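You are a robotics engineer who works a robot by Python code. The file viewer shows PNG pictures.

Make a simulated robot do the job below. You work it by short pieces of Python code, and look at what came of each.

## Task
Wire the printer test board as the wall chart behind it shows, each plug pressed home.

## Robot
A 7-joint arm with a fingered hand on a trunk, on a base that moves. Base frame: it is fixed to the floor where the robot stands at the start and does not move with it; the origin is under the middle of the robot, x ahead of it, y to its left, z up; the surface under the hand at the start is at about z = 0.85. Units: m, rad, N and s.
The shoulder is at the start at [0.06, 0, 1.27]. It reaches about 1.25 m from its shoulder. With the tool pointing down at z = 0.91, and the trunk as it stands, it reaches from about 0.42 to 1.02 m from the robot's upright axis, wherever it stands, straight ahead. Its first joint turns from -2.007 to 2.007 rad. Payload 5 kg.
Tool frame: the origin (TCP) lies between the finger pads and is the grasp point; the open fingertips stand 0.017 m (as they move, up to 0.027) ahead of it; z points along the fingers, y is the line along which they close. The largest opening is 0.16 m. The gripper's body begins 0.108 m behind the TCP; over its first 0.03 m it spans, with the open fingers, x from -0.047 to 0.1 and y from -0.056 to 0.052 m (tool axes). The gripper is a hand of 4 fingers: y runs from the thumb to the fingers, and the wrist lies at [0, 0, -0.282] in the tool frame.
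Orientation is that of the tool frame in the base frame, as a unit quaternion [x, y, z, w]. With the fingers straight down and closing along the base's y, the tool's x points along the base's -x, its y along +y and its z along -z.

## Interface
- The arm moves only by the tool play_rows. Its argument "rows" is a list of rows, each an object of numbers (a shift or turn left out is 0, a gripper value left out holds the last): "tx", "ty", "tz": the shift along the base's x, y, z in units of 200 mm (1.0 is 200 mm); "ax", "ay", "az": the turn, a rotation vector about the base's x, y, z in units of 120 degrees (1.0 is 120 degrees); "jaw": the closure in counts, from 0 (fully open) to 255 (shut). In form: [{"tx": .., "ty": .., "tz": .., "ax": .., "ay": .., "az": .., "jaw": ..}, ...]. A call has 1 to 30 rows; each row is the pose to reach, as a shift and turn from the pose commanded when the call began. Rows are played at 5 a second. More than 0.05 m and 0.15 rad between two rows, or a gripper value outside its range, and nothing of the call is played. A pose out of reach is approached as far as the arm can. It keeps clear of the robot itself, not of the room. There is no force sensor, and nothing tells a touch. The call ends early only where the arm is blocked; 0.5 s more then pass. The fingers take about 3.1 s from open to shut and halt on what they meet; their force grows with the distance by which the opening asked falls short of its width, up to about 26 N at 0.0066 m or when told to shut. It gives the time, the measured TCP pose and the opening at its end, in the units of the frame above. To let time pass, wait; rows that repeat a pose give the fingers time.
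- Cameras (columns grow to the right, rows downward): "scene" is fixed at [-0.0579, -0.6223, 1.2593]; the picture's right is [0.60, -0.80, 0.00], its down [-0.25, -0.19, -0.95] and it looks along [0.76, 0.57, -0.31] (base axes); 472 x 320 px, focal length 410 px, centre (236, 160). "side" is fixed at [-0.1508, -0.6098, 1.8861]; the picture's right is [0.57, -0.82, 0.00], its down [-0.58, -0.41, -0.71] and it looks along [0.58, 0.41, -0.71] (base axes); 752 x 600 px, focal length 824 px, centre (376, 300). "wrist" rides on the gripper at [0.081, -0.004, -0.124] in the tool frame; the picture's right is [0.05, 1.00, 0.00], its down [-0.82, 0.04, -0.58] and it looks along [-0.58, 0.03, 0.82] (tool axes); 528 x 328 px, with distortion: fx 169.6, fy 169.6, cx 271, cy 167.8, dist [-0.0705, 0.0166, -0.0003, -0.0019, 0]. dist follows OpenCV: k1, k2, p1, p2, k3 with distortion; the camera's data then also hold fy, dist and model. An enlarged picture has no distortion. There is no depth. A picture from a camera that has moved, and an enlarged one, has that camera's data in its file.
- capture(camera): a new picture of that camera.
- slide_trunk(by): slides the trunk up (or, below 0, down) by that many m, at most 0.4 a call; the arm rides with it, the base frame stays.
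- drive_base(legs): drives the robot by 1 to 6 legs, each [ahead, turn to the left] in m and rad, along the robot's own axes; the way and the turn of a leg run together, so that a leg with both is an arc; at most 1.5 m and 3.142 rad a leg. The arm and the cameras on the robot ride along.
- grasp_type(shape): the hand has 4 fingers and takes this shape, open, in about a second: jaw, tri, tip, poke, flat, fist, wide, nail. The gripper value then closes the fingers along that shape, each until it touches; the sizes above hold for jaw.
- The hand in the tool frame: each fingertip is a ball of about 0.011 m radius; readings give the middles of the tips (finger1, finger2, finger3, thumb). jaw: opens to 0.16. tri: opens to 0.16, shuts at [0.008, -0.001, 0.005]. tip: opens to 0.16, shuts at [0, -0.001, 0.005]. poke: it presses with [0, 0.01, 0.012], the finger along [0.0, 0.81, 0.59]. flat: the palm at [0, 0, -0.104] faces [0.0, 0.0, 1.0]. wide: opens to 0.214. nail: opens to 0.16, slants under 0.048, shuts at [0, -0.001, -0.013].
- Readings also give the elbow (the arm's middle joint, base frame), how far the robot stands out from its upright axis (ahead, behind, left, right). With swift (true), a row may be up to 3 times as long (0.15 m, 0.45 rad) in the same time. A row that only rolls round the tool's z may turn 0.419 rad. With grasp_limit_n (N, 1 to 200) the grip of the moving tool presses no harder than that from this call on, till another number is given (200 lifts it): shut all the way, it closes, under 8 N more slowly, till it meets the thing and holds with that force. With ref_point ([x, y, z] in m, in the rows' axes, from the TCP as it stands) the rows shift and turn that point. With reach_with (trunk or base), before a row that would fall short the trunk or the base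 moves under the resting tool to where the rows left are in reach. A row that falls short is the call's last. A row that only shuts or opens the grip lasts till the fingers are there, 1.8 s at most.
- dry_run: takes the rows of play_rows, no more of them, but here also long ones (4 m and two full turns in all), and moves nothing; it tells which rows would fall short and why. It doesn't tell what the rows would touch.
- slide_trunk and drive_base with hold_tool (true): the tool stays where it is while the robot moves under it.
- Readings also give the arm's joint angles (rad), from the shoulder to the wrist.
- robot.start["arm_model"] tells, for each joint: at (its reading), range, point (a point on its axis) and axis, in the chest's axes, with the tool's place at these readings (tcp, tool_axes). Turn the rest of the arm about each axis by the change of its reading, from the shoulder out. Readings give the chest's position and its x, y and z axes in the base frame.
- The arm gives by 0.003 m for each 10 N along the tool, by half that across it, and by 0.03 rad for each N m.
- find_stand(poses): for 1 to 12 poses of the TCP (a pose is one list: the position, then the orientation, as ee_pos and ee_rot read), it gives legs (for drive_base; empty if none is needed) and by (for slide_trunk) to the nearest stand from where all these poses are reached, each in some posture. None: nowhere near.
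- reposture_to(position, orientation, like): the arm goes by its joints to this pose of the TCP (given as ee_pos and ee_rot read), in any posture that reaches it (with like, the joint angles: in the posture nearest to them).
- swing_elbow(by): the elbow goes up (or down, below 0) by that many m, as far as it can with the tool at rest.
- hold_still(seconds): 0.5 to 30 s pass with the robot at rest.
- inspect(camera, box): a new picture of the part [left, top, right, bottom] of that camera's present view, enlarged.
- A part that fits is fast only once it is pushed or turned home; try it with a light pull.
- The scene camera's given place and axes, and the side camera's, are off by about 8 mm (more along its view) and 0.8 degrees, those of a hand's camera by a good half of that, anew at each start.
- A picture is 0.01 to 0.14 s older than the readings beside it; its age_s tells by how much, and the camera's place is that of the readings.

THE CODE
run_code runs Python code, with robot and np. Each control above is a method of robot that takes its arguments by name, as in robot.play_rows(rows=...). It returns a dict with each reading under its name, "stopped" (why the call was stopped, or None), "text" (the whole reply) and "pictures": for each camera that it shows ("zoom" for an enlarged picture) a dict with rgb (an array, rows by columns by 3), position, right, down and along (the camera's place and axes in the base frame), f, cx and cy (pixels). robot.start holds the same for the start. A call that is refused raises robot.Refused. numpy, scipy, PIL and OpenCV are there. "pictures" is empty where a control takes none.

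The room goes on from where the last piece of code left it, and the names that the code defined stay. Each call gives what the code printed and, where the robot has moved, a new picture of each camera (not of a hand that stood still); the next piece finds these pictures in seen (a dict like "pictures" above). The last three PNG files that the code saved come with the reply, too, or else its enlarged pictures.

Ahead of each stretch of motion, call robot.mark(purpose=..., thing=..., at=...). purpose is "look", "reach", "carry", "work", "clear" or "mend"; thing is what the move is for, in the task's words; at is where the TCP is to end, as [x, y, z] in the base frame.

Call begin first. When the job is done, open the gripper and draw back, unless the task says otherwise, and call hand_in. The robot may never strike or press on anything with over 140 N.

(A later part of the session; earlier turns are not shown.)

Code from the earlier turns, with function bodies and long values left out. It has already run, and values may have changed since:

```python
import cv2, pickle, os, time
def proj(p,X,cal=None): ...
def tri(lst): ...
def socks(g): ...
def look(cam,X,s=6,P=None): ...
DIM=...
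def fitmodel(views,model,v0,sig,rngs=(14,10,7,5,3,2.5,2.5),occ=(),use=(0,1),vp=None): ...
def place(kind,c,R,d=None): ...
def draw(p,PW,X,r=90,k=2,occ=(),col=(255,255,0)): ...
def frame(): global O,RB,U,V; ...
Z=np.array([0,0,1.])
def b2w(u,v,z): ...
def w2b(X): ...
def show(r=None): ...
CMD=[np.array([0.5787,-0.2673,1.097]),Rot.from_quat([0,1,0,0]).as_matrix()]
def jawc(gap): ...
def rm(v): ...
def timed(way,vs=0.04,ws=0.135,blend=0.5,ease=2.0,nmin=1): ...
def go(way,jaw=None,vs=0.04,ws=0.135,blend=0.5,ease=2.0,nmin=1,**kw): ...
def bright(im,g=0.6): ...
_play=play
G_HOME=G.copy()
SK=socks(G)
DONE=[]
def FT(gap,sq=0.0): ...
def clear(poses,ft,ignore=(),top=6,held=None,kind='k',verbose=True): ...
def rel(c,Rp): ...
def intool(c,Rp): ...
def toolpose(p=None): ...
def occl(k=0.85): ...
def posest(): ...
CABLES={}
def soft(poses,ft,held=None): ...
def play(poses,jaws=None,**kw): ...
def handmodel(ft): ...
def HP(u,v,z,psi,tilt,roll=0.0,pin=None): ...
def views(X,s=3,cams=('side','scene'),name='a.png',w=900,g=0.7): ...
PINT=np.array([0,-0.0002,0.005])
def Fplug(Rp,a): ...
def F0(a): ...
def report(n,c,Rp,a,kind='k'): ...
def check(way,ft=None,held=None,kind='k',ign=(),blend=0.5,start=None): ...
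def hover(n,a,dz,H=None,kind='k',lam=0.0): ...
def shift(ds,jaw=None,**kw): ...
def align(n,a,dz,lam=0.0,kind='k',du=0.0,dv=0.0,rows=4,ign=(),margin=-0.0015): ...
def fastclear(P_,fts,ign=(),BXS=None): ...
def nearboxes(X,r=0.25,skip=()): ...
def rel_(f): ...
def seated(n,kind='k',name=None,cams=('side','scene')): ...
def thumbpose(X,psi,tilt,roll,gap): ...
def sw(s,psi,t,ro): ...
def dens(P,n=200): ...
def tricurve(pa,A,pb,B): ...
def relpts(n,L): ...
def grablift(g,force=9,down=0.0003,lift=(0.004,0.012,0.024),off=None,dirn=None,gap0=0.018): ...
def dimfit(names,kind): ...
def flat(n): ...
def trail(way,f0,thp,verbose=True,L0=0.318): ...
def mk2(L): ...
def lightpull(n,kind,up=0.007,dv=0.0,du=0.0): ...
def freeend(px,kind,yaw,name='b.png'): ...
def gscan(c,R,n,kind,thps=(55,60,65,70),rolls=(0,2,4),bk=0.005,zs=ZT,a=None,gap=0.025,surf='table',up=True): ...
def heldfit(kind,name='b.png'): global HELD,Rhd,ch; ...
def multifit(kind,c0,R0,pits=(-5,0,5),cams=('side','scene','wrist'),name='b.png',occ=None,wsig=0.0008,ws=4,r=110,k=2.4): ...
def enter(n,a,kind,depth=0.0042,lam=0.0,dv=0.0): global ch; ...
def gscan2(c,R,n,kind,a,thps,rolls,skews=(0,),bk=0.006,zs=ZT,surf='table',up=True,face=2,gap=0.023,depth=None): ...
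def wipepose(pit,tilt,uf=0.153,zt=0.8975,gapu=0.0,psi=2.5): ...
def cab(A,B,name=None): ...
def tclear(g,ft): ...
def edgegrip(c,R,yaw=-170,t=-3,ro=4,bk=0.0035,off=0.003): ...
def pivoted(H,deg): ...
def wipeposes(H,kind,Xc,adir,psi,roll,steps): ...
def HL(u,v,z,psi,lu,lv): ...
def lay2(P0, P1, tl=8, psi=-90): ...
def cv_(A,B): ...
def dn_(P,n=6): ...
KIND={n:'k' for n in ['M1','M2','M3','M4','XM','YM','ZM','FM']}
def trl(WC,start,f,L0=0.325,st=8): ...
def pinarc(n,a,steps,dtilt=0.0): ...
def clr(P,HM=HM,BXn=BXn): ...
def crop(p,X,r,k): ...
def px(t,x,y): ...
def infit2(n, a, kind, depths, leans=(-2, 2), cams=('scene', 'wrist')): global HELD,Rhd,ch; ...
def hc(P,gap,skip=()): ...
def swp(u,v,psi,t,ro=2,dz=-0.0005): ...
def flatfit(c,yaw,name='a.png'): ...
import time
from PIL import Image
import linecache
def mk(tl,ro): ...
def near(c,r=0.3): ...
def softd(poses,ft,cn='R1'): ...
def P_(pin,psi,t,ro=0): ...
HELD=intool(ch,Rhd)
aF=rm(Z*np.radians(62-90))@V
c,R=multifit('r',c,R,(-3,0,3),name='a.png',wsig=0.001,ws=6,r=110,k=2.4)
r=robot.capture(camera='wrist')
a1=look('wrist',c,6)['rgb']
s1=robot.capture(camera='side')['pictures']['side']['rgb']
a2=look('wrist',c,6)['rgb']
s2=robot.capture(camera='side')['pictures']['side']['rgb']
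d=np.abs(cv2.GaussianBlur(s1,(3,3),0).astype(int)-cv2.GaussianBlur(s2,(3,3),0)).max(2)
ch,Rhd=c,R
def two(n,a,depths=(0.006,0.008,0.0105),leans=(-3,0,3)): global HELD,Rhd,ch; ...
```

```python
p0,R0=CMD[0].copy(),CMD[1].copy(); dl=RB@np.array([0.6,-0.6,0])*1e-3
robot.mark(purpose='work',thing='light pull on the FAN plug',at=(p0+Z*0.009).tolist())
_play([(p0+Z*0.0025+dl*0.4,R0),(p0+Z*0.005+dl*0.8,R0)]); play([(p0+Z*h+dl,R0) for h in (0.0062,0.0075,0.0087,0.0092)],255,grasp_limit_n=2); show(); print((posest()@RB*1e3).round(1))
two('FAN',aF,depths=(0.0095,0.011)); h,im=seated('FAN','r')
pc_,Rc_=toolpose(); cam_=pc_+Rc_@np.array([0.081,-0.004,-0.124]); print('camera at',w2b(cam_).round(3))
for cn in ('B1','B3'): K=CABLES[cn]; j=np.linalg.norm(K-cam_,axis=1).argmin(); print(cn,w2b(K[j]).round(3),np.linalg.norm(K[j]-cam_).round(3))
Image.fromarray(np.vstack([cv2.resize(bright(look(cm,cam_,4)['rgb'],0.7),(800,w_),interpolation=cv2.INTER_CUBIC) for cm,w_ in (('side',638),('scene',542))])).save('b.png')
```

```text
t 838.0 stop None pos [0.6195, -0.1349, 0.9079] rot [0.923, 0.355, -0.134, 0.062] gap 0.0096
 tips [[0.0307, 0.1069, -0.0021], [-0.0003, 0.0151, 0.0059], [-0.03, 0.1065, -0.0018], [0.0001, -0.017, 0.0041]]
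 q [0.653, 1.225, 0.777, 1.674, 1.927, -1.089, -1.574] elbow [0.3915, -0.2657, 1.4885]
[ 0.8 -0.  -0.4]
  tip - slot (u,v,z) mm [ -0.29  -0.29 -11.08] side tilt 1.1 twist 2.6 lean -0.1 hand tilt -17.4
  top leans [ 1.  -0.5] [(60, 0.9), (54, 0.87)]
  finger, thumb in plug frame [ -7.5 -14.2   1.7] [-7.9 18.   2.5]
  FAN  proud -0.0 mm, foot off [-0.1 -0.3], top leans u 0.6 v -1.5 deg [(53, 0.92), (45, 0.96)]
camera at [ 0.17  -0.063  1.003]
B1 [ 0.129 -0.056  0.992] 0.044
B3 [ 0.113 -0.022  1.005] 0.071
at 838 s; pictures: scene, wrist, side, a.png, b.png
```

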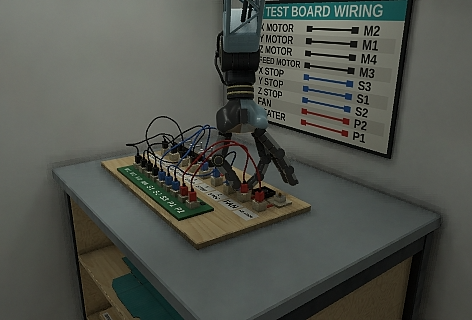

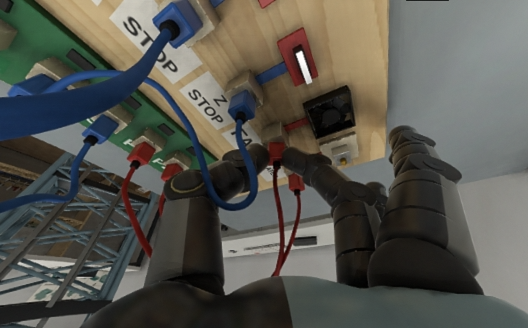

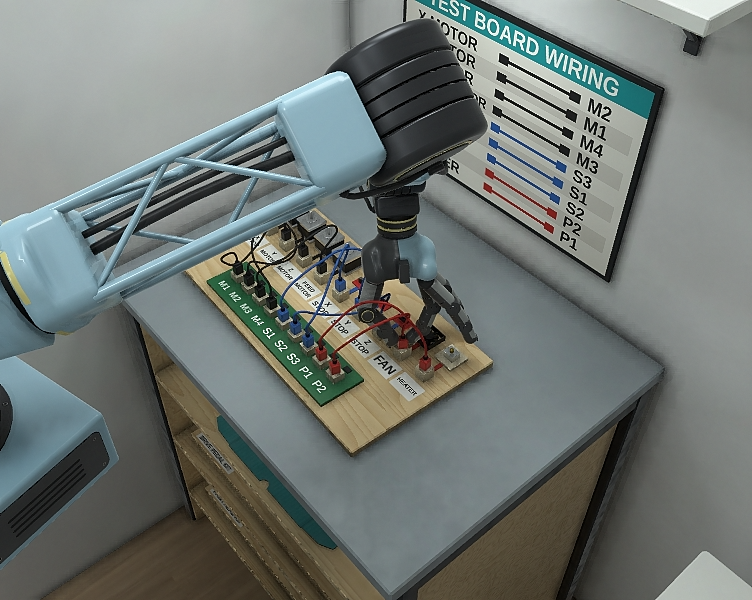

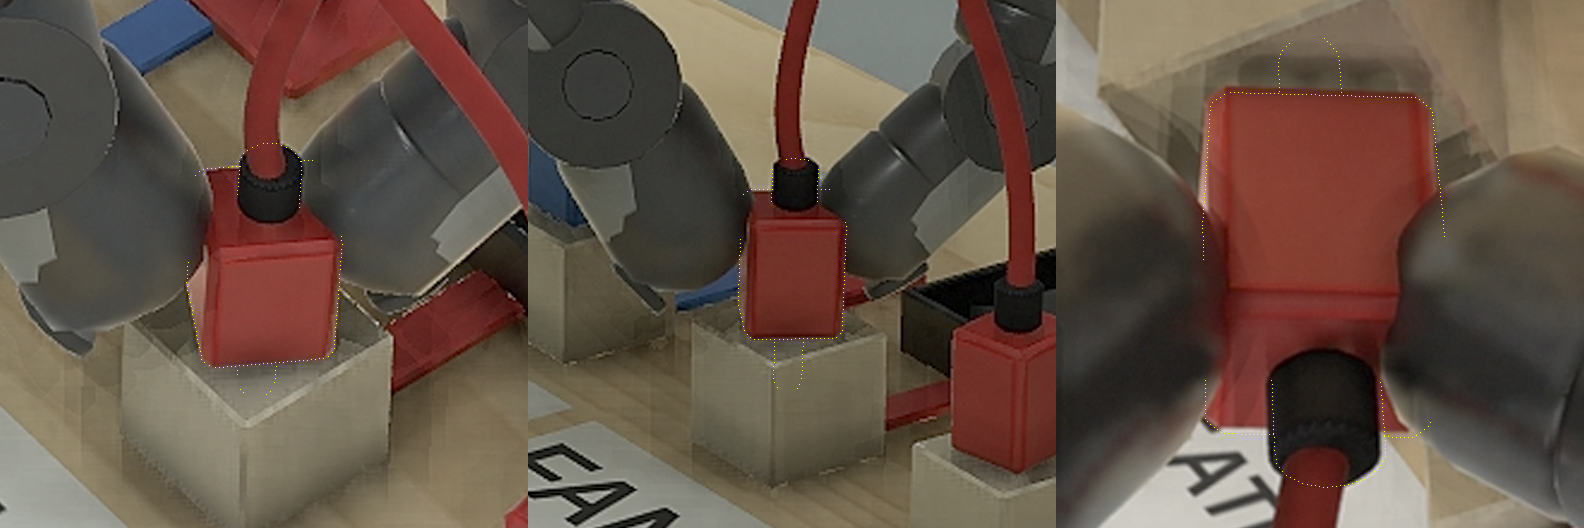

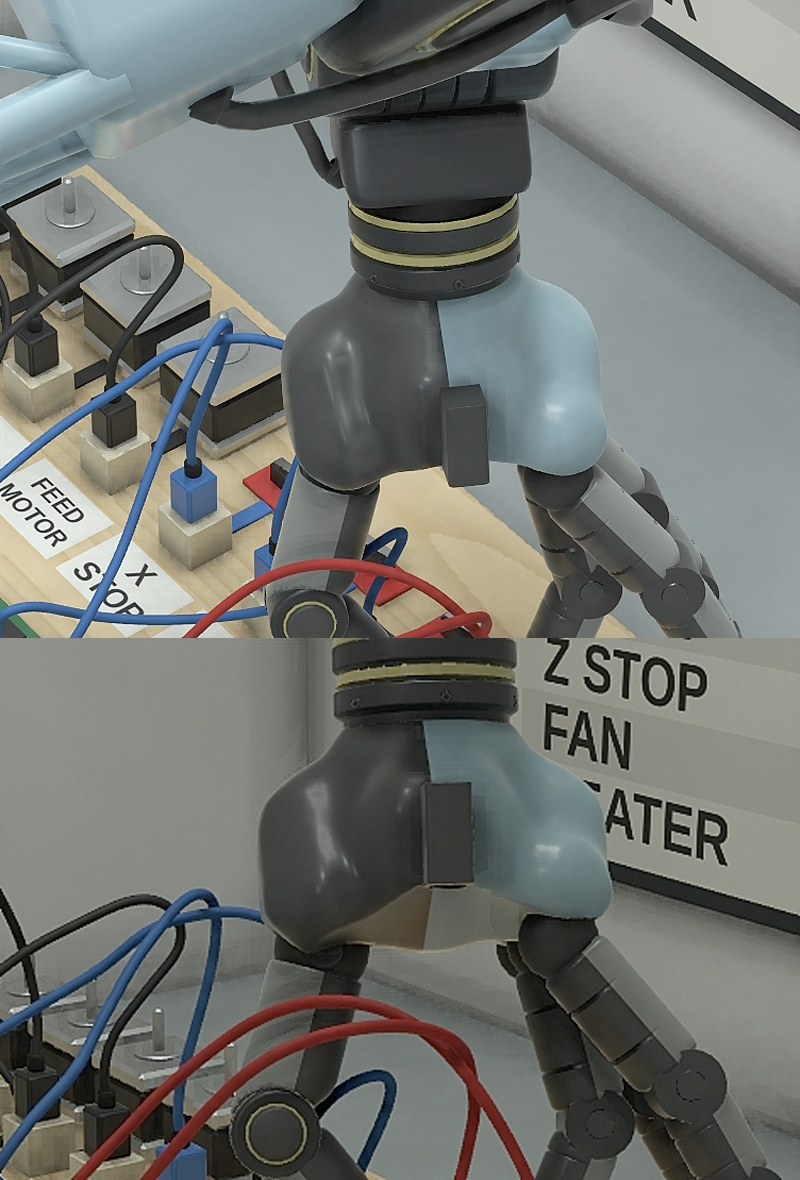

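```python
DONE.append('FAN'); p0,R0=CMD[0].copy(),CMD[1].copy(); ax_=np.array([R0[0,0],R0[1,0],0]); ax_/=np.linalg.norm(ax_)
W=[(p0+Z*0.06+ax_*0.002,R0),(p0+Z*0.11+ax_*0.008,R0),HL(0.118,-0.145,1.07,64,2,14)]
r=check(W,FT(0.025),ign=[('','lying')]); print(r); assert r[2] and r[0]>0.001 and r[1]>0.03
robot.mark(purpose='clear',thing='FAN plug',at=W[-1][0].tolist())
ps=timed([(p0,R0)]+W,0.024,0.08,0.5,2.0); play([(p0,R0)]+ps,jawc(0.025)); show()
for n in ('FAN','HEAT','P2','P1','ZS','YS','XS','S3','S2','S1'): seated(n,KIND[n])
views(b2w(0.06,-0.13,0.95),3)
```

```text
clearance mm: finger/plugFAN 3.4@0, thumb/plugFAN 4.1@0, finger/stubFAN 8.0@0, thumb/stubFAN 9.2@0, fingernail/plugFAN 12.8@1, fingernail/sockFAN 13.7@0 of 29
  cables: ['B2 thumbprox -13@1']
  sim end [ 0.74  0.98  0.94  1.81  2.02 -1.15 -1.65] err 0.0000 margin j4 0.76 maxstep 0.03 elbow Vt -0.17..-0.16
  arm clearance mm: fore/shelf 70@8, wristj/chart 214@4, wristj/stubZS 214@0 of 9
  dry 5 rows: every row is in reach
(0.0034, 0.0702, True)
t 841.3 stop None pos [0.6234, -0.1159, 1.0739] rot [0.912, 0.39, -0.093, 0.08] gap 0.026
 tips [[0.0304, 0.1237, -0.0132], [-0.0007, 0.0236, 0.0061], [-0.0299, 0.124, -0.0137], [0.0003, -0.0249, 0.0046]]
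 q [0.74, 0.977, 0.942, 1.806, 2.025, -1.147, -1.649] elbow [0.3347, -0.2625, 1.6075]
  FAN  proud -0.0 mm, foot off [ 0.  -0.2], top leans u 0.2 v -1.5 deg [(81, 0.9), (62, 0.82)]
  HEAT proud 0.1 mm, foot off [0.2 0.1], top leans u -2.5 v -2.5 deg [(84, 0.99), (67, 0.96)]
  P2   proud 0.1 mm, foot off [ 0. -0.], top leans u 0.3 v -0.4 deg [(82, 0.95), (66, 0.97)]
  P1   proud -0.2 mm, foot off [ 0.1 -0. ], top leans u -0.4 v 0.0 deg [(82, 0.87), (56, 0.95)]
  ZS   proud -0.2 mm, foot off [ 0.4 -0. ], top leans u 0.0 v -0.7 deg [(81, 0.89), (60, 0.88)]
  YS   proud -0.2 mm, foot off [0. 0.], top leans u -0.5 v -0.6 deg [(79, 0.71), (56, 1.0)]
  XS   proud -0.2 mm, foot off [-0.1  0. ], top leans u -0.1 v -0.7 deg [(79, 0.99), (55, 0.78)]
  S3   proud -0.0 mm, foot off [-0.1  0.1], top leans u -2.0 v -1.2 deg [(81, 0.99), (51, 0.98)]
  S2   proud -0.2 mm, foot off [-0.1 -0. ], top leans u -0.0 v 0.2 deg [(83, 0.92), (48, 0.98)]
  S1   proud -0.2 mm, foot off [0.  0.1], top leans u -0.7 v 0.7 deg [(83, 0.82), (46, 1.0)]
at 841 s; pictures: scene, wrist, side, a.png
```

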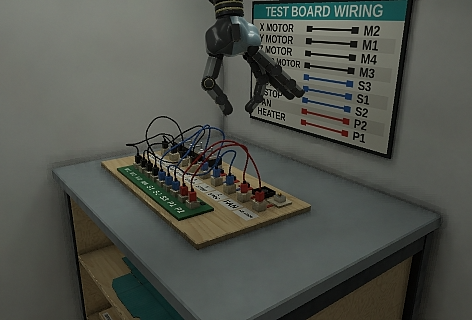

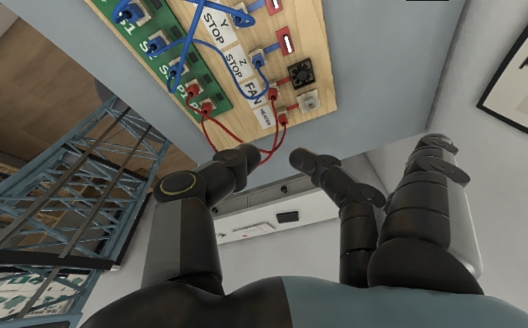

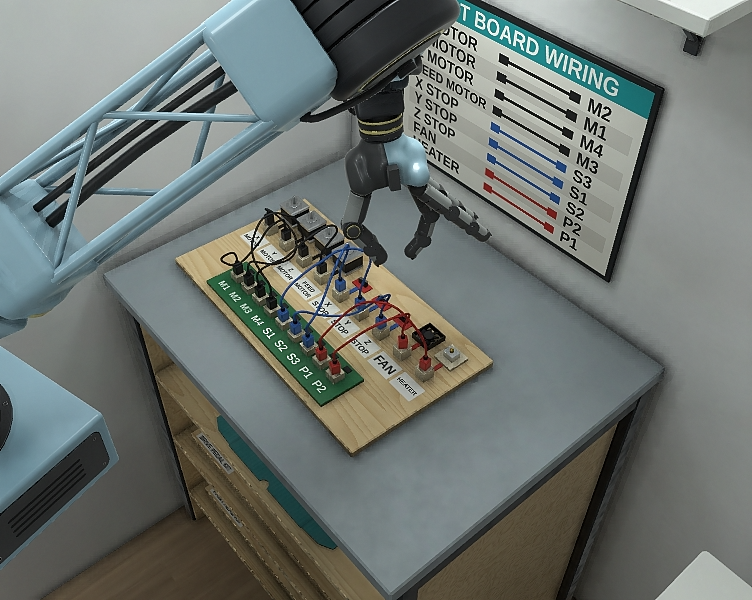

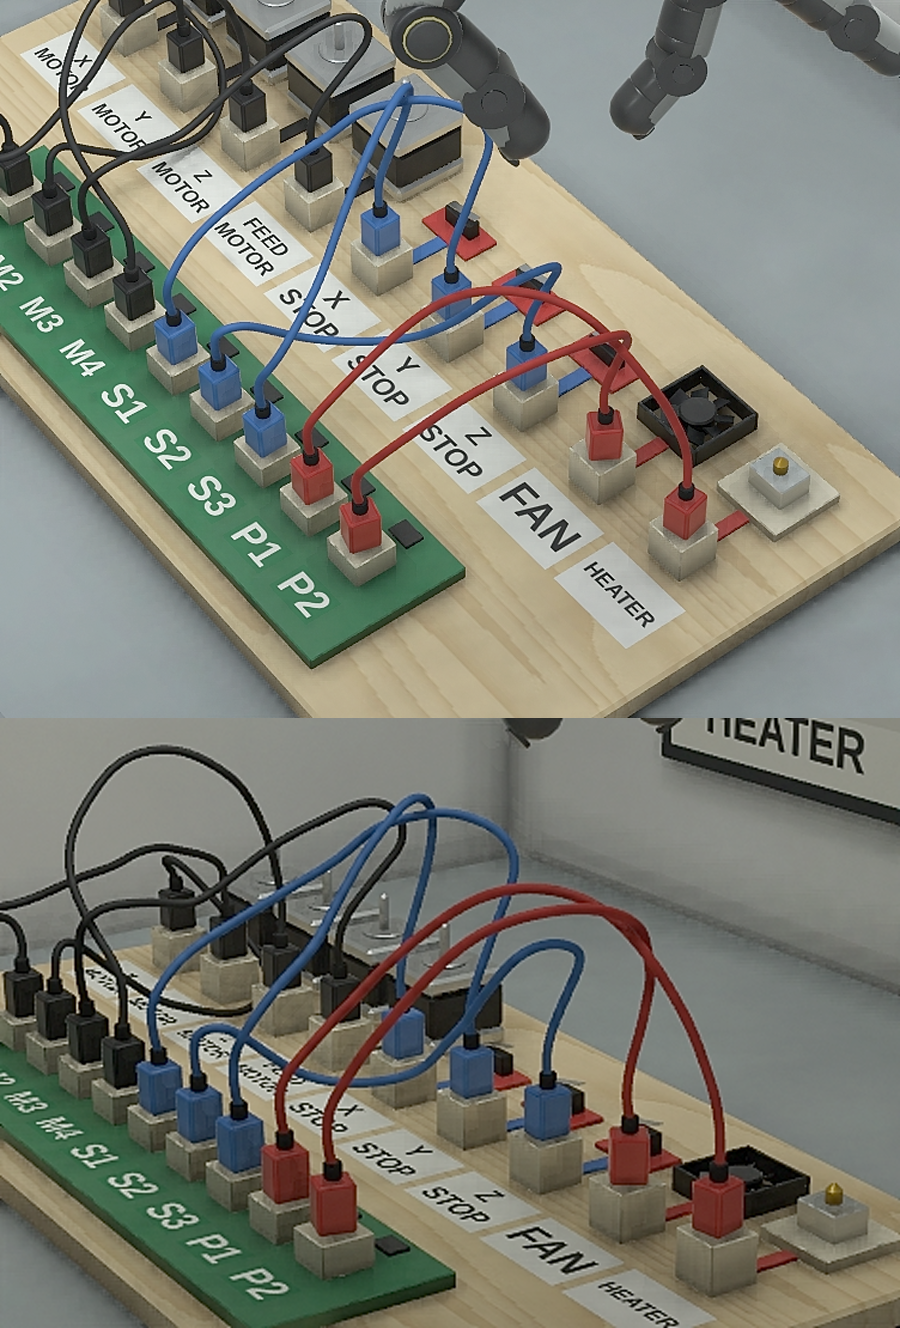

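```python
ims=[]
for n in ('M1','M2','M3','M4','XM','YM','ZM','FM'): ims.append(seated(n,'k')[1])
Image.fromarray(np.vstack([np.hstack(ims[i:i+2]) for i in (0,2)])).save('a.png'); Image.fromarray(np.vstack([np.hstack(ims[i:i+2]) for i in (4,6)])).save('b.png')
views(b2w(0.06,0.15,0.94),4,name='c.png')
```

```text
M1   proud -0.2 mm, foot off [-0.1 -0.2], top leans u -0.4 v 0.2 deg [(76, 0.86), (38, 1.0)]
  M2   proud -0.2 mm, foot off [ 0.1 -0.2], top leans u -0.2 v -0.2 deg [(77, 0.96), (39, 0.92)]
  M3   proud 0.0 mm, foot off [-0.  -0.2], top leans u -1.6 v -0.8 deg [(77, 0.94), (41, 0.95)]
  M4   proud -0.2 mm, foot off [-0.  -0.1], top leans u -0.1 v 0.2 deg [(81, 0.94), (42, 0.9)]
  XM   proud 0.6 mm, foot off [0.1 0.2], top leans u -1.3 v -0.3 deg [(73, 0.77), (44, 0.91)]
  YM   proud -0.1 mm, foot off [ 0.3 -0.2], top leans u 0.5 v 1.8 deg [(75, 0.95), (50, 0.84)]
  ZM   proud 0.0 mm, foot off [-0.3 -0.2], top leans u -0.7 v -1.9 deg [(72, 0.92), (51, 0.71)]
  FM   proud -0.1 mm, foot off [ 0.1 -0.3], top leans u 0.8 v 0.7 deg [(76, 0.83), (51, 0.86)]
at 841 s; pictures: a.png, b.png, c.png
```

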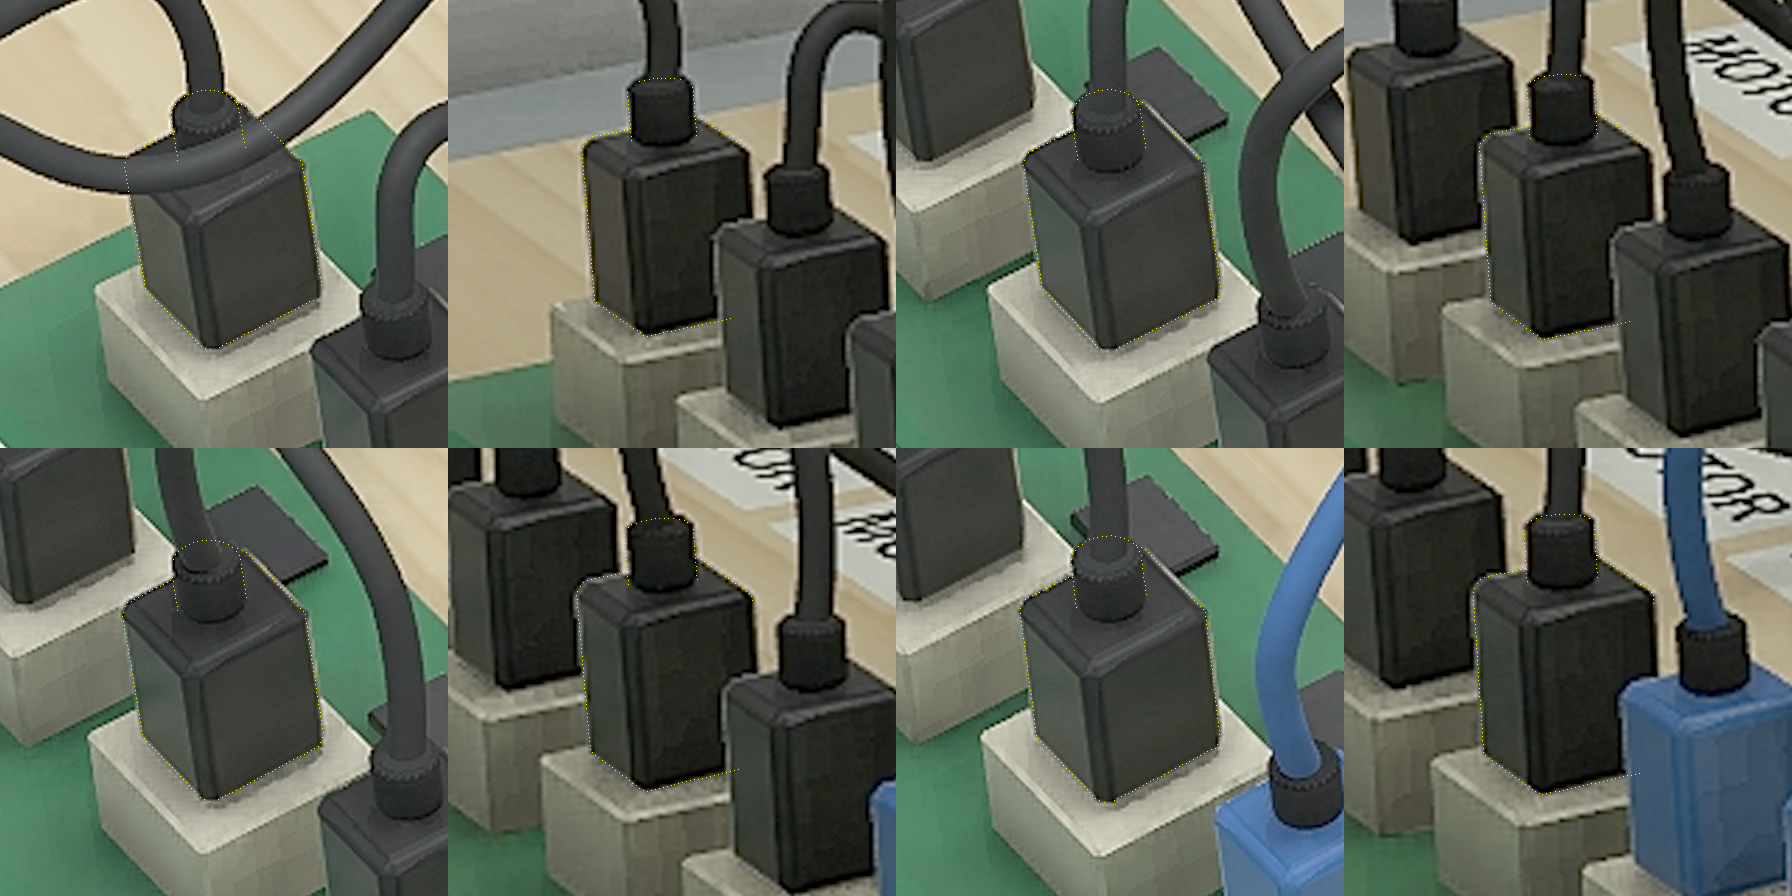

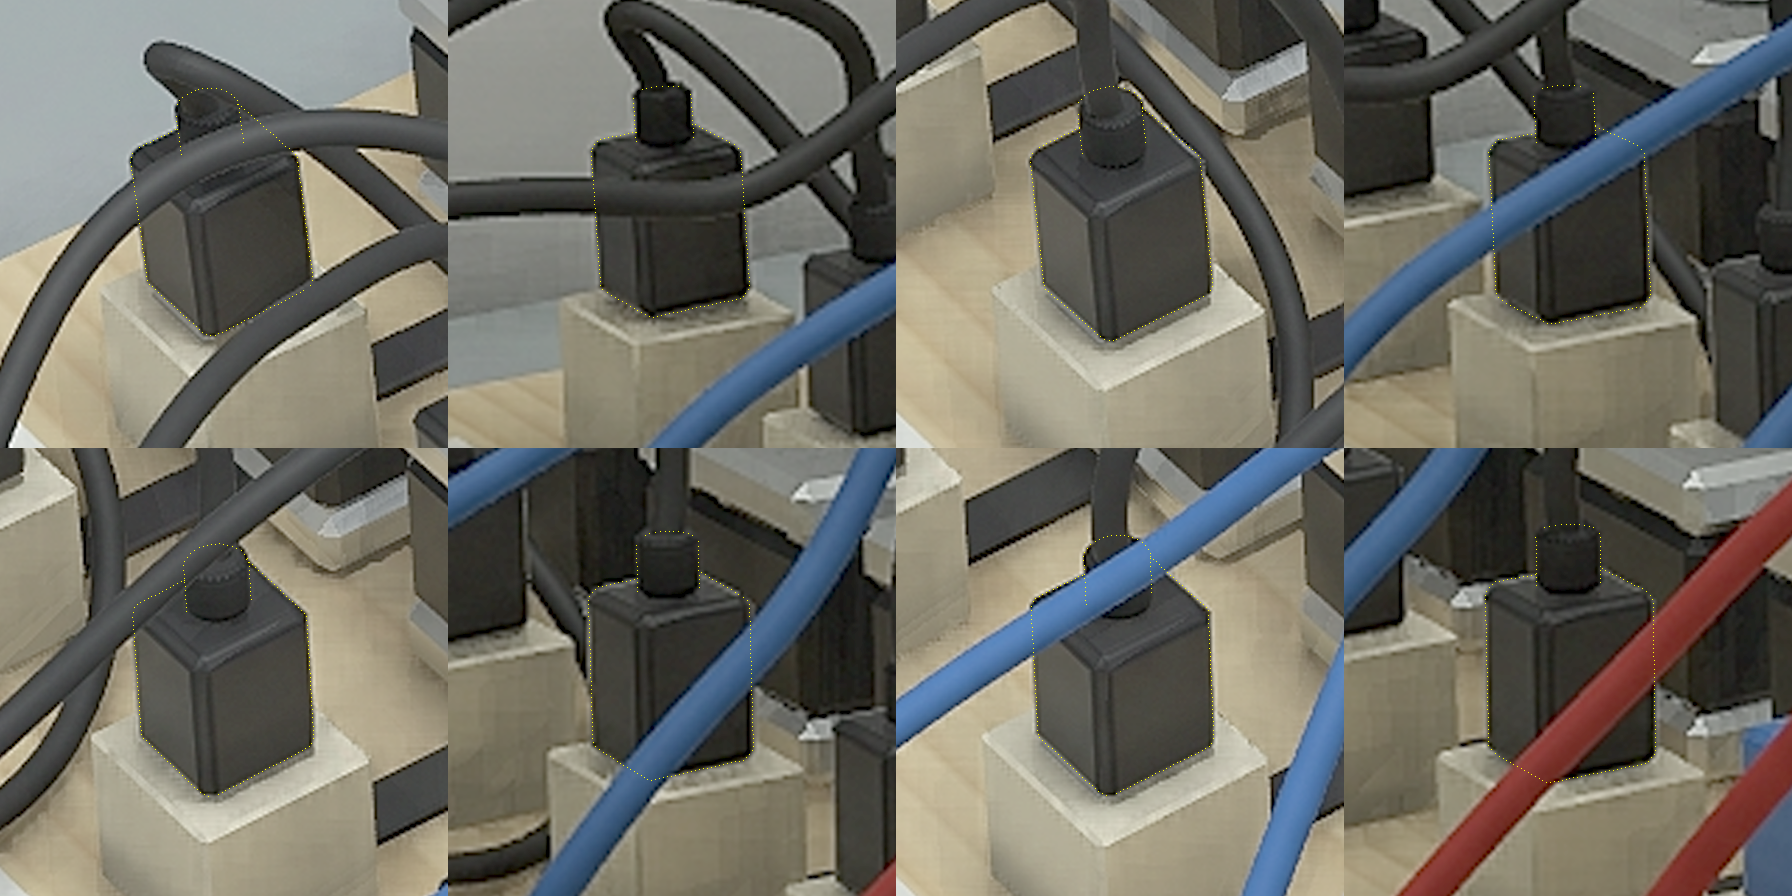

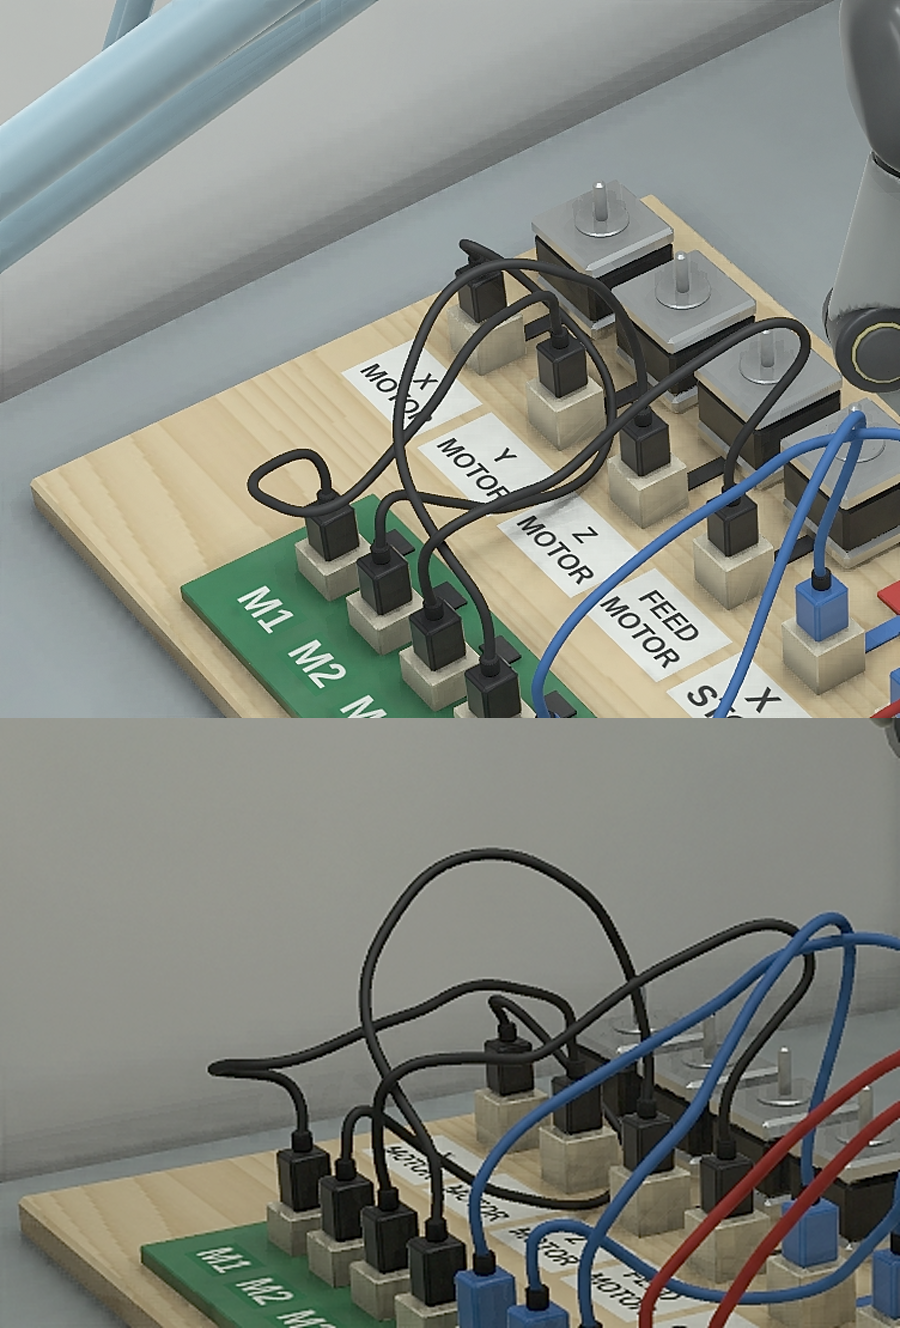

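```python
Xc=SK['XM']+Z*0.025; T=[]; VV={}
for cm in ('side','scene'):
    v=look(cm,Xc,6); VV[cm]=v; x=proj(v,Xc)[0].astype(int); r_=110 if cm=='side' else 80; k_=800/(2*r_); x0,y0=x[0]-r_+20,x[1]-r_+20
    im=cv2.resize(bright(v['rgb'],0.6)[y0:y0+2*r_,x0:x0+2*r_],(800,800),interpolation=cv2.INTER_CUBIC).copy(); VV[cm+'t']=(x0,y0,k_)
    for cn,col in (('K1',(0,255,0)),('K2',(255,255,0))):
        for q in proj(v,CABLES[cn]): cv2.circle(im,(int((q[0]-x0+0.5)*k_),int((q[1]-y0+0.5)*k_)),3,col,-1)
    T.append(im)
Image.fromarray(np.hstack(T)).save('a.png'); print(np.array([w2b(x) for x in CABLES['K1']])[::3].round(3)); print(w2b(SK['XM']),DIM['k'])
```

```text
[[-0.002  0.108  0.912]
 [-0.001  0.109  0.915]
 [ 0.     0.111  0.919]
 [ 0.002  0.112  0.923]
 [ 0.006  0.113  0.924]
 [ 0.01   0.114  0.925]
 [ 0.013  0.115  0.924]
 [ 0.016  0.116  0.922]
 [ 0.019  0.117  0.919]
 [ 0.023  0.118  0.916]
 [ 0.026  0.118  0.914]
 [ 0.03   0.119  0.912]
 [ 0.033  0.119  0.909]
 [ 0.037  0.119  0.907]
 [ 0.04   0.12   0.904]
 [ 0.044  0.12   0.902]
 [ 0.047  0.121  0.9  ]
 [ 0.051  0.121  0.897]
 [ 0.054  0.121  0.895]
 [ 0.058  0.122  0.892]]
[0.1169 0.2236 0.8856] [0.02   0.0146 0.0134 0.0122 0.0118 0.0082 0.002  0.0002 0.0013]
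at 841 s; pictures: a.png
```

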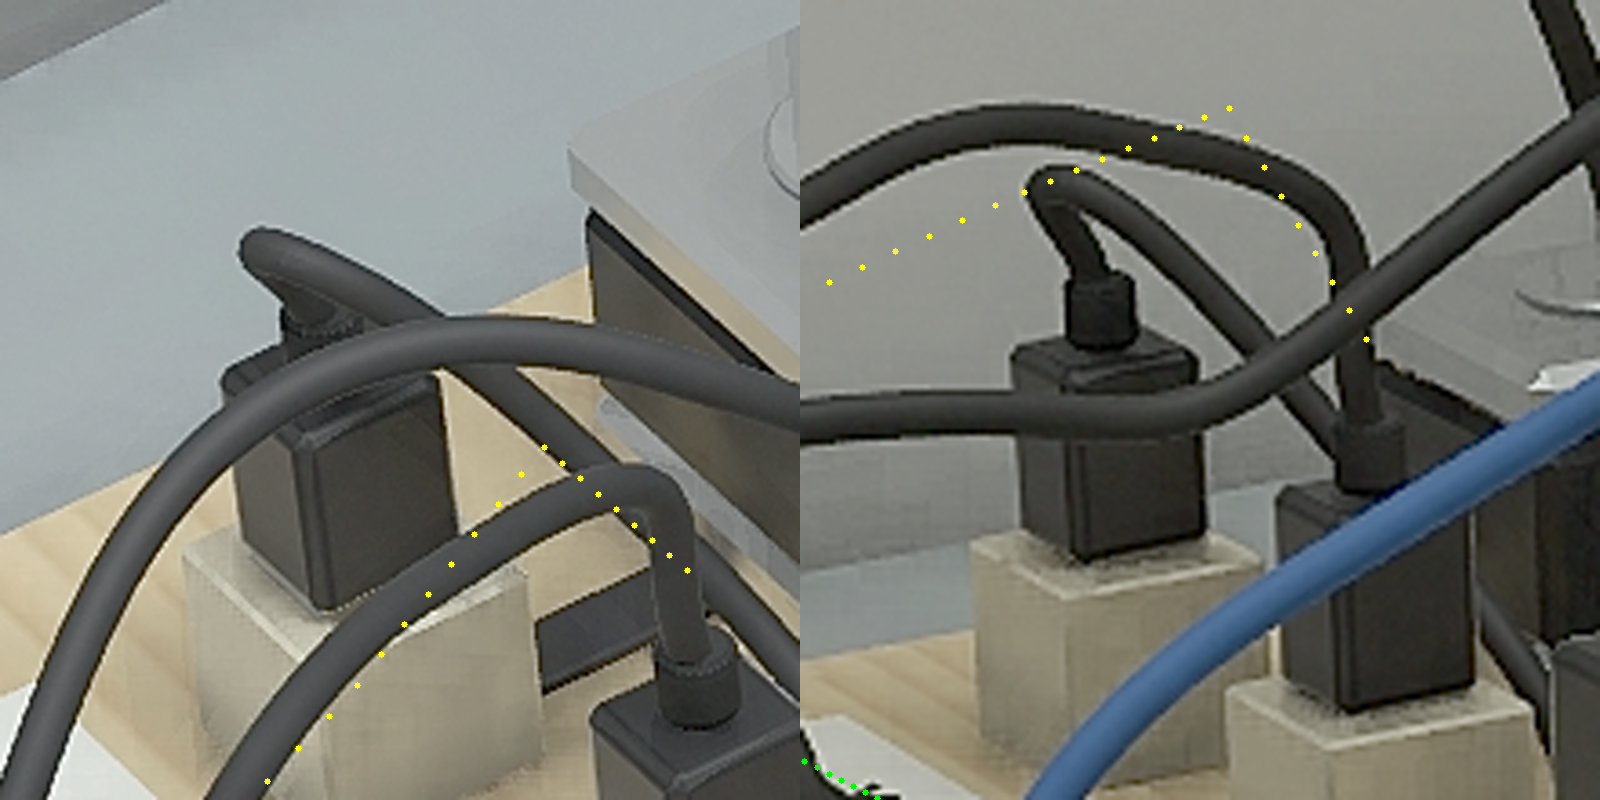

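```python
def unz(cm,x,y): x0,y0,k_=VV[cm+'t']; return np.array([x0+x/k_-0.5,y0+y/k_-0.5])
sd_=[(305,297),(275,270),(258,250),(290,252),(330,272),(380,298),(420,320),(500,395),(570,455),(640,515)]
sc_=np.array([(295,268),(270,232),(245,195),(268,182),(300,195),(340,222),(420,300),(500,400),(535,440)],float)
sc_=np.vstack([np.linspace(sc_[i],sc_[i+1],12,endpoint=False) for i in range(len(sc_)-1)])
for s in sd_:
    o=[tri([(VV['side'],unz('side',*s)),(VV['scene'],unz('scene',*c_))]) for c_ in sc_]; e=np.array([np.mean(np.abs(x[1])) for x in o])
    loc=[j for j in range(len(e)) if e[j]<=e[max(j-1,0)] and e[j]<=e[min(j+1,len(e)-1)]]
    print(s,[(((o[j][0]-SK['XM'])@RB*1e3).round(1).tolist(),round(e[j],3)) for j in sorted(loc,key=lambda j:e[j])[:2]])
```

```text
(305, 297) [([-2.8, -1.5, 30.9], np.float64(0.0)), ([-9.5, -13.5, 41.8], np.float64(0.0))]
(275, 270) [([-5.6, -1.9, 35.4], np.float64(0.0)), ([-7.8, -5.9, 39.0], np.float64(0.0))]
(258, 250) [([-6.3, -0.6, 37.1], np.float64(0.0))]
(290, 252) [([0.5, 6.4, 29.1], np.float64(0.0)), ([-5.7, -5.0, 39.4], np.float64(0.0))]
(330, 272) [([-4.1, -8.5, 38.6], np.float64(0.0)), ([1.8, 4.0, 27.5], np.float64(0.001))]
(380, 298) [([-0.3, -10.0, 35.0], np.float64(0.0)), ([0.0, -3.9, 30.0], np.float64(0.003))]
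(420, 320) [([2.9, -10.6, 31.3], np.float64(0.0)), ([-1.6, -10.4, 32.1], np.float64(0.004))]
(500, 395) [([5.9, -17.4, 26.1], np.float64(0.0)), ([-7.6, -28.7, 37.9], np.float64(0.006))]
(570, 455) [([11.5, -18.5, 17.5], np.float64(0.0)), ([-12.4, -43.6, 42.8], np.float64(0.008))]
(640, 515) [([11.2, -27.6, 16.6], np.float64(0.001)), ([-17.1, -58.3, 47.5], np.float64(0.01))]
at 841 s; pictures: none, as the robot has not moved
```

```python
CABLES['K1x']=np.array([SK['XM']+RB@np.array(x)*1e-3 for x in [(-1,-0.5,27),(-2.8,-1.5,31),(-6,-1,36.5),(-5.7,-5,39),(-4,-8.5,38.6),(-0.3,-10,35),(2.9,-10.6,31.3),(4.5,-14,28.5),(5.9,-17.4,26),(9,-22,21),(11.2,-27.6,16.6)]])
x_=w2b(SK['XM']); zp=x_[2]+0.0006+0.010+0.0055
for tl in (0,6,-6):
    G=HP(x_[0],x_[1],zp,90,tl,0,PINT); print('tilt',tl); clear([G],FT(0.023),top=5,ignore=[('','lying')]); clear([(G[0]-Z*0.002,G[1])],FT(0.0105,1),top=5,ignore=[('','lying'),('finger','plugXM'),('thumb','plugXM')]); soft([(G[0]+Z*h,G[1]) for h in np.arange(0,0.15,0.01)],FT(0.023))
G=HP(x_[0],x_[1],zp,90,0,0,PINT); pre=(G[0]+Z*0.04,G[1])
W=[HL(0.12,-0.05,1.085,74,-2,8),HL(0.12,0.16,1.085,88,-3,0),HL(0.118,0.226,1.04,90,0,0),pre]
print(check(W,FT(0.024),ign=[('','lying')])); print({k:round(v[:,2].max(),3) for k,v in CABLES.items()})
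```

```text
tilt 0
Traceback (most recent call last):
  File "code176", line 7, in boxes
    out=[b for b in _boxes3() if b[0]!='shelf']
                    ~~~~~~~^^
  File "code141", line 3, in boxes
    out=[b for b in _boxes2() if not b[0].startswith('plug')]
                    ~~~~~~~^^
  File "code40", line 6, in boxes
    for n,c,R,h in _boxes():
                   ~~~~~~^^
  File "code38", line 12, in boxes
    u,v,_=w2b(SK[n]); bb('sock'+n,u-0.011,u+0.011,v-0.011,v+0.011,G[3])
                                                                  ~^^^
IndexError: tuple index out of range
at 841 s; pictures: none, as the robot has not moved
```

```python
import re
G=G_HOME.copy(); G[:2]=O[:2]; G[2]=np.arctan2(U[1],U[0]); S_=socks(G); print('max socket diff',max(np.linalg.norm(S_[n]-SK[n]) for n in SK))
for tl in (0,6,-6):
    gX=HP(x_[0],x_[1],zp,90,tl,0,PINT); print('tilt',tl); clear([gX],FT(0.023),top=5,ignore=[('','lying')]); clear([(gX[0]-Z*0.002,gX[1])],FT(0.0105,1),top=5,ignore=[('','lying'),('finger','plugXM'),('thumb','plugXM')]); soft([(gX[0]+Z*h,gX[1]) for h in np.arange(0,0.15,0.01)],FT(0.023))
gX=HP(x_[0],x_[1],zp,90,0,0,PINT); pre=(gX[0]+Z*0.04,gX[1])
W=[HL(0.12,-0.05,1.085,74,-2,8),HL(0.12,0.16,1.085,88,-3,0),HL(0.118,0.226,1.04,90,0,0),pre]
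print(check(W,FT(0.024),ign=[('','lying')])); print({k:round(v[:,2].max(),3) for k,v in CABLES.items()})
```

```text
max socket diff 0.0
tilt 0
  clearance mm: finger/motorXM -1.5@0, fingermid/shaftXM -1.2@0, finger/shaftXM 2.2@0, fingerDIP/motorXM 3.1@0, thumb/plugXM 4.0@0 of 1
  clearance mm: finger/motorXM -0.7@0, fingerDIP/motorXM -0.3@0, fingermid/motorXM 1.5@0, fingermid/shaftXM 1.9@0, thumb/stubXM 2.9@0 of 1
  cables: ['K1x thumb 3@2']
tilt 6
  clearance mm: finger/motorXM -1.6@0, fingermid/shaftXM -1.3@0, fingerDIP/motorXM 2.1@0, finger/shaftXM 2.2@0, fingerDIP/shaftXM 3.7@0 of 1
  clearance mm: fingerDIP/motorXM -1.3@0, finger/motorXM -0.7@0, fingermid/motorXM 1.4@0, fingermid/shaftXM 1.9@0, idle/motorYM 2.8@0 of 1
  cables: ['K1x thumb 3@2']
tilt -6
  clearance mm: finger/motorXM -1.6@0, fingermid/shaftXM -1.3@0, fingerDIP/motorXM 2.1@0, finger/shaftXM 2.2@0, fingerDIP/shaftXM 3.7@0 of 1
  clearance mm: fingerDIP/motorXM -1.3@0, finger/motorXM -0.7@0, fingermid/motorXM 1.4@0, fingermid/shaftXM 1.9@0, thumb/stubXM 2.9@0 of 1
  cables: ['K1x thumb 3@2']
  clearance mm: finger/stubXM 14.4@79, thumb/stubXM 14.9@79, fingernail/stubXM 19.3@79, camera/leftwall 21.5@69, finger/shaftXM 24.0@79, fingerDIP/shaftXM 25.9@79 of 80
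  cables: []
  sim end [ 0.25  1.34  0.99  1.42  1.94 -1.05 -1.84] err 0.0000 margin j4 0.76 maxstep 0.04 elbow Vt -0.17..0.04
  arm clearance mm: fore/shelf 62@13, wristj/leftwall 70@20, wristj/bracketL 127@18 of 24
  dry 12 rows: every row is in reach
(0.0144, 0.0623, True)
{'K2': np.float64(0.948), 'K1': np.float64(0.925), 'K4': np.float64(0.988), 'B1': np.float64(1.003), 'K3': np.float64(1.007), 'B2': np.float64(0.991), 'B3': np.float64(1.008), 'R1': np.float64(1.008), 'K1x': np.float64(0.925)}
at 841 s; pictures: scene, wrist, side
```

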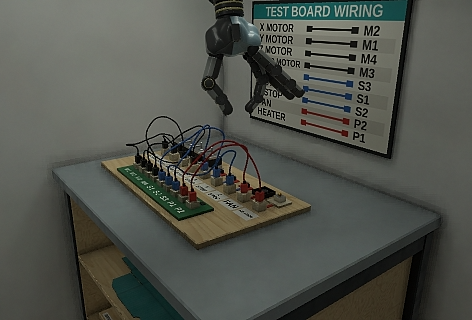

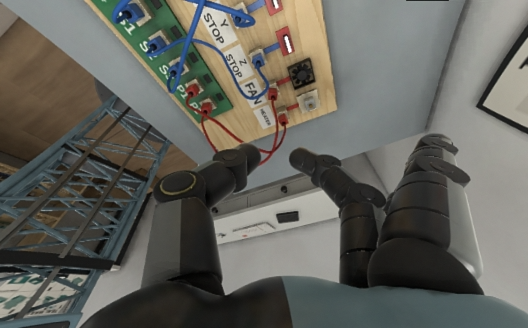

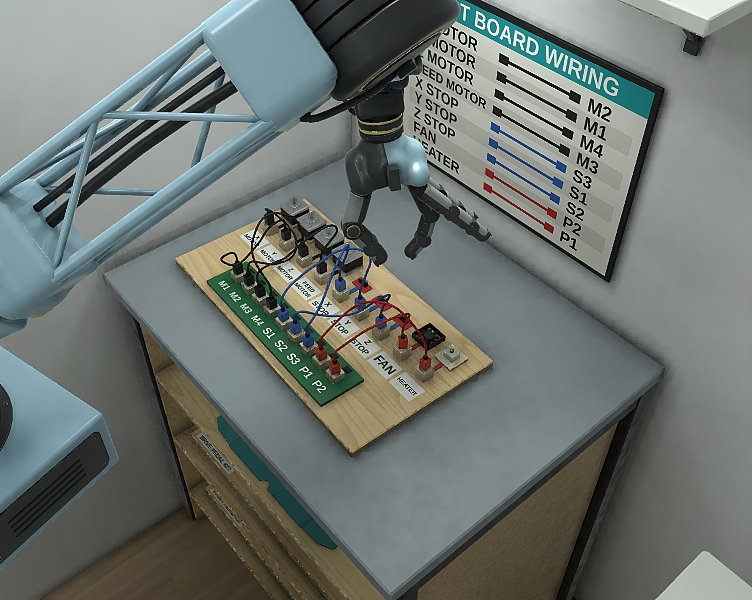

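```python
BXn=[b for b in near(SK['XM']) if b[0] not in ('plugXM','stubXM')]; print([(b[0],w2b(b[1]).round(4).tolist(),b[3].round(4).tolist()) for b in BXn if b[0] in('motorXM','shaftXM')])
HMo=[handmodel(FT(0.020))]; HMc=[handmodel(FT(0.011,1))]
for ro in (0,5,9,13):
  for tl in (0,-12):
    P=HP(x_[0]-0.001,x_[1],zp,90,tl,ro,PINT); Pc=HP(x_[0],x_[1],zp-0.0015,90,tl,ro,PINT)
    tp=[((P[0]+P[1]@t-SK['XM'])@RB*1e3).round(1).tolist() for t in FT(0.020)[[1,3]]]
    print(ro,tl,tp,['%s %.1f'%(w[1],w[0]*1e3) for w in clr(P,HMo,BXn)[:3]],['%s %.1f'%(w[1],w[0]*1e3) for w in clr(Pc,HMc,BXn)[:3]])
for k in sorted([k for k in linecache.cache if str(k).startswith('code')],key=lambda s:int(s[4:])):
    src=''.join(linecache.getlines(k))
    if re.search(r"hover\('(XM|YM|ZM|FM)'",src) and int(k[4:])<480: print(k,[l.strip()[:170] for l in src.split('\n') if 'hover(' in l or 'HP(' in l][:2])
```

```text
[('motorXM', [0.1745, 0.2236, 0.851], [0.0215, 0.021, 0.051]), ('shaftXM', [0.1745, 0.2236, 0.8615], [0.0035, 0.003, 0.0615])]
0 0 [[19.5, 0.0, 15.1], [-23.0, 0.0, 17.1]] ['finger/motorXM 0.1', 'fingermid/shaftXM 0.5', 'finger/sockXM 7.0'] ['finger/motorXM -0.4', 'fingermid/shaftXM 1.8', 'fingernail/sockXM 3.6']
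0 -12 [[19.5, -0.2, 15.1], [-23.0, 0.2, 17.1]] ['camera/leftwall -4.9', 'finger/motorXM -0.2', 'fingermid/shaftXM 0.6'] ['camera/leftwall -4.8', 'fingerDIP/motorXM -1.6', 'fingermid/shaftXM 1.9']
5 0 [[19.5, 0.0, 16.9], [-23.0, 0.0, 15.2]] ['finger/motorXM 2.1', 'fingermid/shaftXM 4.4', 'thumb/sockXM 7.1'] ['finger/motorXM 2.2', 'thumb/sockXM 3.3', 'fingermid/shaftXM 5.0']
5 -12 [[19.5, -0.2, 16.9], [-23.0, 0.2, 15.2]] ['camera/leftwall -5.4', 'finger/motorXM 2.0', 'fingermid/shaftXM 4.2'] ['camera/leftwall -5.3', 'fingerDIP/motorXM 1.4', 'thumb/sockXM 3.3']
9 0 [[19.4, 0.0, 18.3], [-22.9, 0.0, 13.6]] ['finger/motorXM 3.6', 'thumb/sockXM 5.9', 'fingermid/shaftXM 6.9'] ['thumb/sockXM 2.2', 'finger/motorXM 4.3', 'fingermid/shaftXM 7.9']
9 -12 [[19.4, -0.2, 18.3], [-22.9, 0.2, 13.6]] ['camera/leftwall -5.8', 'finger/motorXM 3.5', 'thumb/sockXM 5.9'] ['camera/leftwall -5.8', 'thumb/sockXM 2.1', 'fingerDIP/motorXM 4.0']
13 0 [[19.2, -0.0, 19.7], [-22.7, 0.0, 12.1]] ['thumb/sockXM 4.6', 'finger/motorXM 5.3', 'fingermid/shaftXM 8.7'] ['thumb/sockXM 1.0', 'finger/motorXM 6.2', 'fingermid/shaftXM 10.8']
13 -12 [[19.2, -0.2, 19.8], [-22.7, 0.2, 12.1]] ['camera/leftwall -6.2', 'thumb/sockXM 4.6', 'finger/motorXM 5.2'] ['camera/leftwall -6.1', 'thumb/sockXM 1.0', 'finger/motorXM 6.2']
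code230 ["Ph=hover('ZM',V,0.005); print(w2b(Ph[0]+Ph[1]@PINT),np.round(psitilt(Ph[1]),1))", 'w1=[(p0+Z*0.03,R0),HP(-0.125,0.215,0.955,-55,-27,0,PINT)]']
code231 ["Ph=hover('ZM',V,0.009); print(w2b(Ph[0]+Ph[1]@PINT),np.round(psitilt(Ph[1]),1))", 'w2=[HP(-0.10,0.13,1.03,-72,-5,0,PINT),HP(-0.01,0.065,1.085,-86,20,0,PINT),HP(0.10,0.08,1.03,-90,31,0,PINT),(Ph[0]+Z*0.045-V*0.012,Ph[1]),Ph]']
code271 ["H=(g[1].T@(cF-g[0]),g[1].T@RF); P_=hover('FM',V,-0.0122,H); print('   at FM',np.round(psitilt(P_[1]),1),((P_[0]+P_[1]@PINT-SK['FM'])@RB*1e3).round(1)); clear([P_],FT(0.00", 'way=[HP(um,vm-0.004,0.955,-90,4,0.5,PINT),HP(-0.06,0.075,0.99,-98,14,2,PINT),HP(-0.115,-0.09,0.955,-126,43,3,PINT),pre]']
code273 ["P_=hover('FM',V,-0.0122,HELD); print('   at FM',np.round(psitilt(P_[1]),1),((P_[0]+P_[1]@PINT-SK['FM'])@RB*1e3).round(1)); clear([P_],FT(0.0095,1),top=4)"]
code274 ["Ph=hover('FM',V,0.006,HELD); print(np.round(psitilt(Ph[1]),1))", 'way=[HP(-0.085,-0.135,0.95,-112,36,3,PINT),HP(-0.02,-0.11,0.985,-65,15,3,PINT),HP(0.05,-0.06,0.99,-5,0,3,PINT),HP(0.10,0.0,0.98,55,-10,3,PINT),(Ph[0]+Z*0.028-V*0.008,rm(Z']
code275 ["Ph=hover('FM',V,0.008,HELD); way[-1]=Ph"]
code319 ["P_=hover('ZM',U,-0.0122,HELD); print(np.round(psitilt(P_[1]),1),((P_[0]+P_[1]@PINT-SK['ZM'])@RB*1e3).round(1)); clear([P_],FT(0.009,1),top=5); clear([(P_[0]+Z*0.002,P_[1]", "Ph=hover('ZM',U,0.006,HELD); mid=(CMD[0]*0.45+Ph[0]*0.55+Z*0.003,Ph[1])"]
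at 841 s; pictures: none, as the robot has not moved
```

```python
gX=HP(x_[0]-0.0005,x_[1],zp,90,2,5,PINT); pre=(gX[0]+Z*0.027-U*0.001,gX[1])
W=[HL(0.12,-0.05,1.075,74,-2,8),HL(0.12,0.15,1.07,88,-4,0),(gX[0]+Z*0.11,gX[1]),pre]
r=check(W,FT(0.024),ign=[('','lying')]); print(r); assert r[2] and r[0]>0.004 and r[1]>0.04
robot.mark(purpose='mend',thing='X MOTOR plug, to press it home again',at=pre[0].tolist())
go(W,jawc(0.024),vs=0.036,ws=0.1,ease=2.5); show(); views(SK['XM']+Z*0.025,6,cams=('side','scene','wrist'),w=700)
```

```text
clearance mm: finger/stubXM 8.2@77, thumb/stubXM 10.4@77, thumb/plugXM 16.4@77, finger/plugXM 17.4@77, fingernail/plugXM 18.0@77, finger/shaftXM 18.2@77 of 78
  cables: ['K1x thumb 6@77']
  sim end [ 0.26  1.31  0.95  1.51  1.83 -0.95 -1.73] err 0.0000 margin j4 0.76 maxstep 0.03 elbow Vt -0.17..0.03
  arm clearance mm: fore/shelf 70@0, wristj/leftwall 80@23, wristj/bracketL 145@13 of 24
  dry 12 rows: every row is in reach
(0.0082, 0.0701, True)
t 844.9 stop None pos [0.7327, 0.237, 0.9328] rot [0.805, 0.591, 0.038, 0.023] gap 0.0253
 tips [[0.0304, 0.1237, -0.0132], [-0.0007, 0.0236, 0.0061], [-0.0299, 0.124, -0.0137], [0.0002, -0.024, 0.004]]
 q [0.258, 1.325, 0.96, 1.494, 1.826, -0.955, -1.733] elbow [0.476, -0.0918, 1.4488]
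at 845 s; pictures: scene, wrist, side, a.png
```

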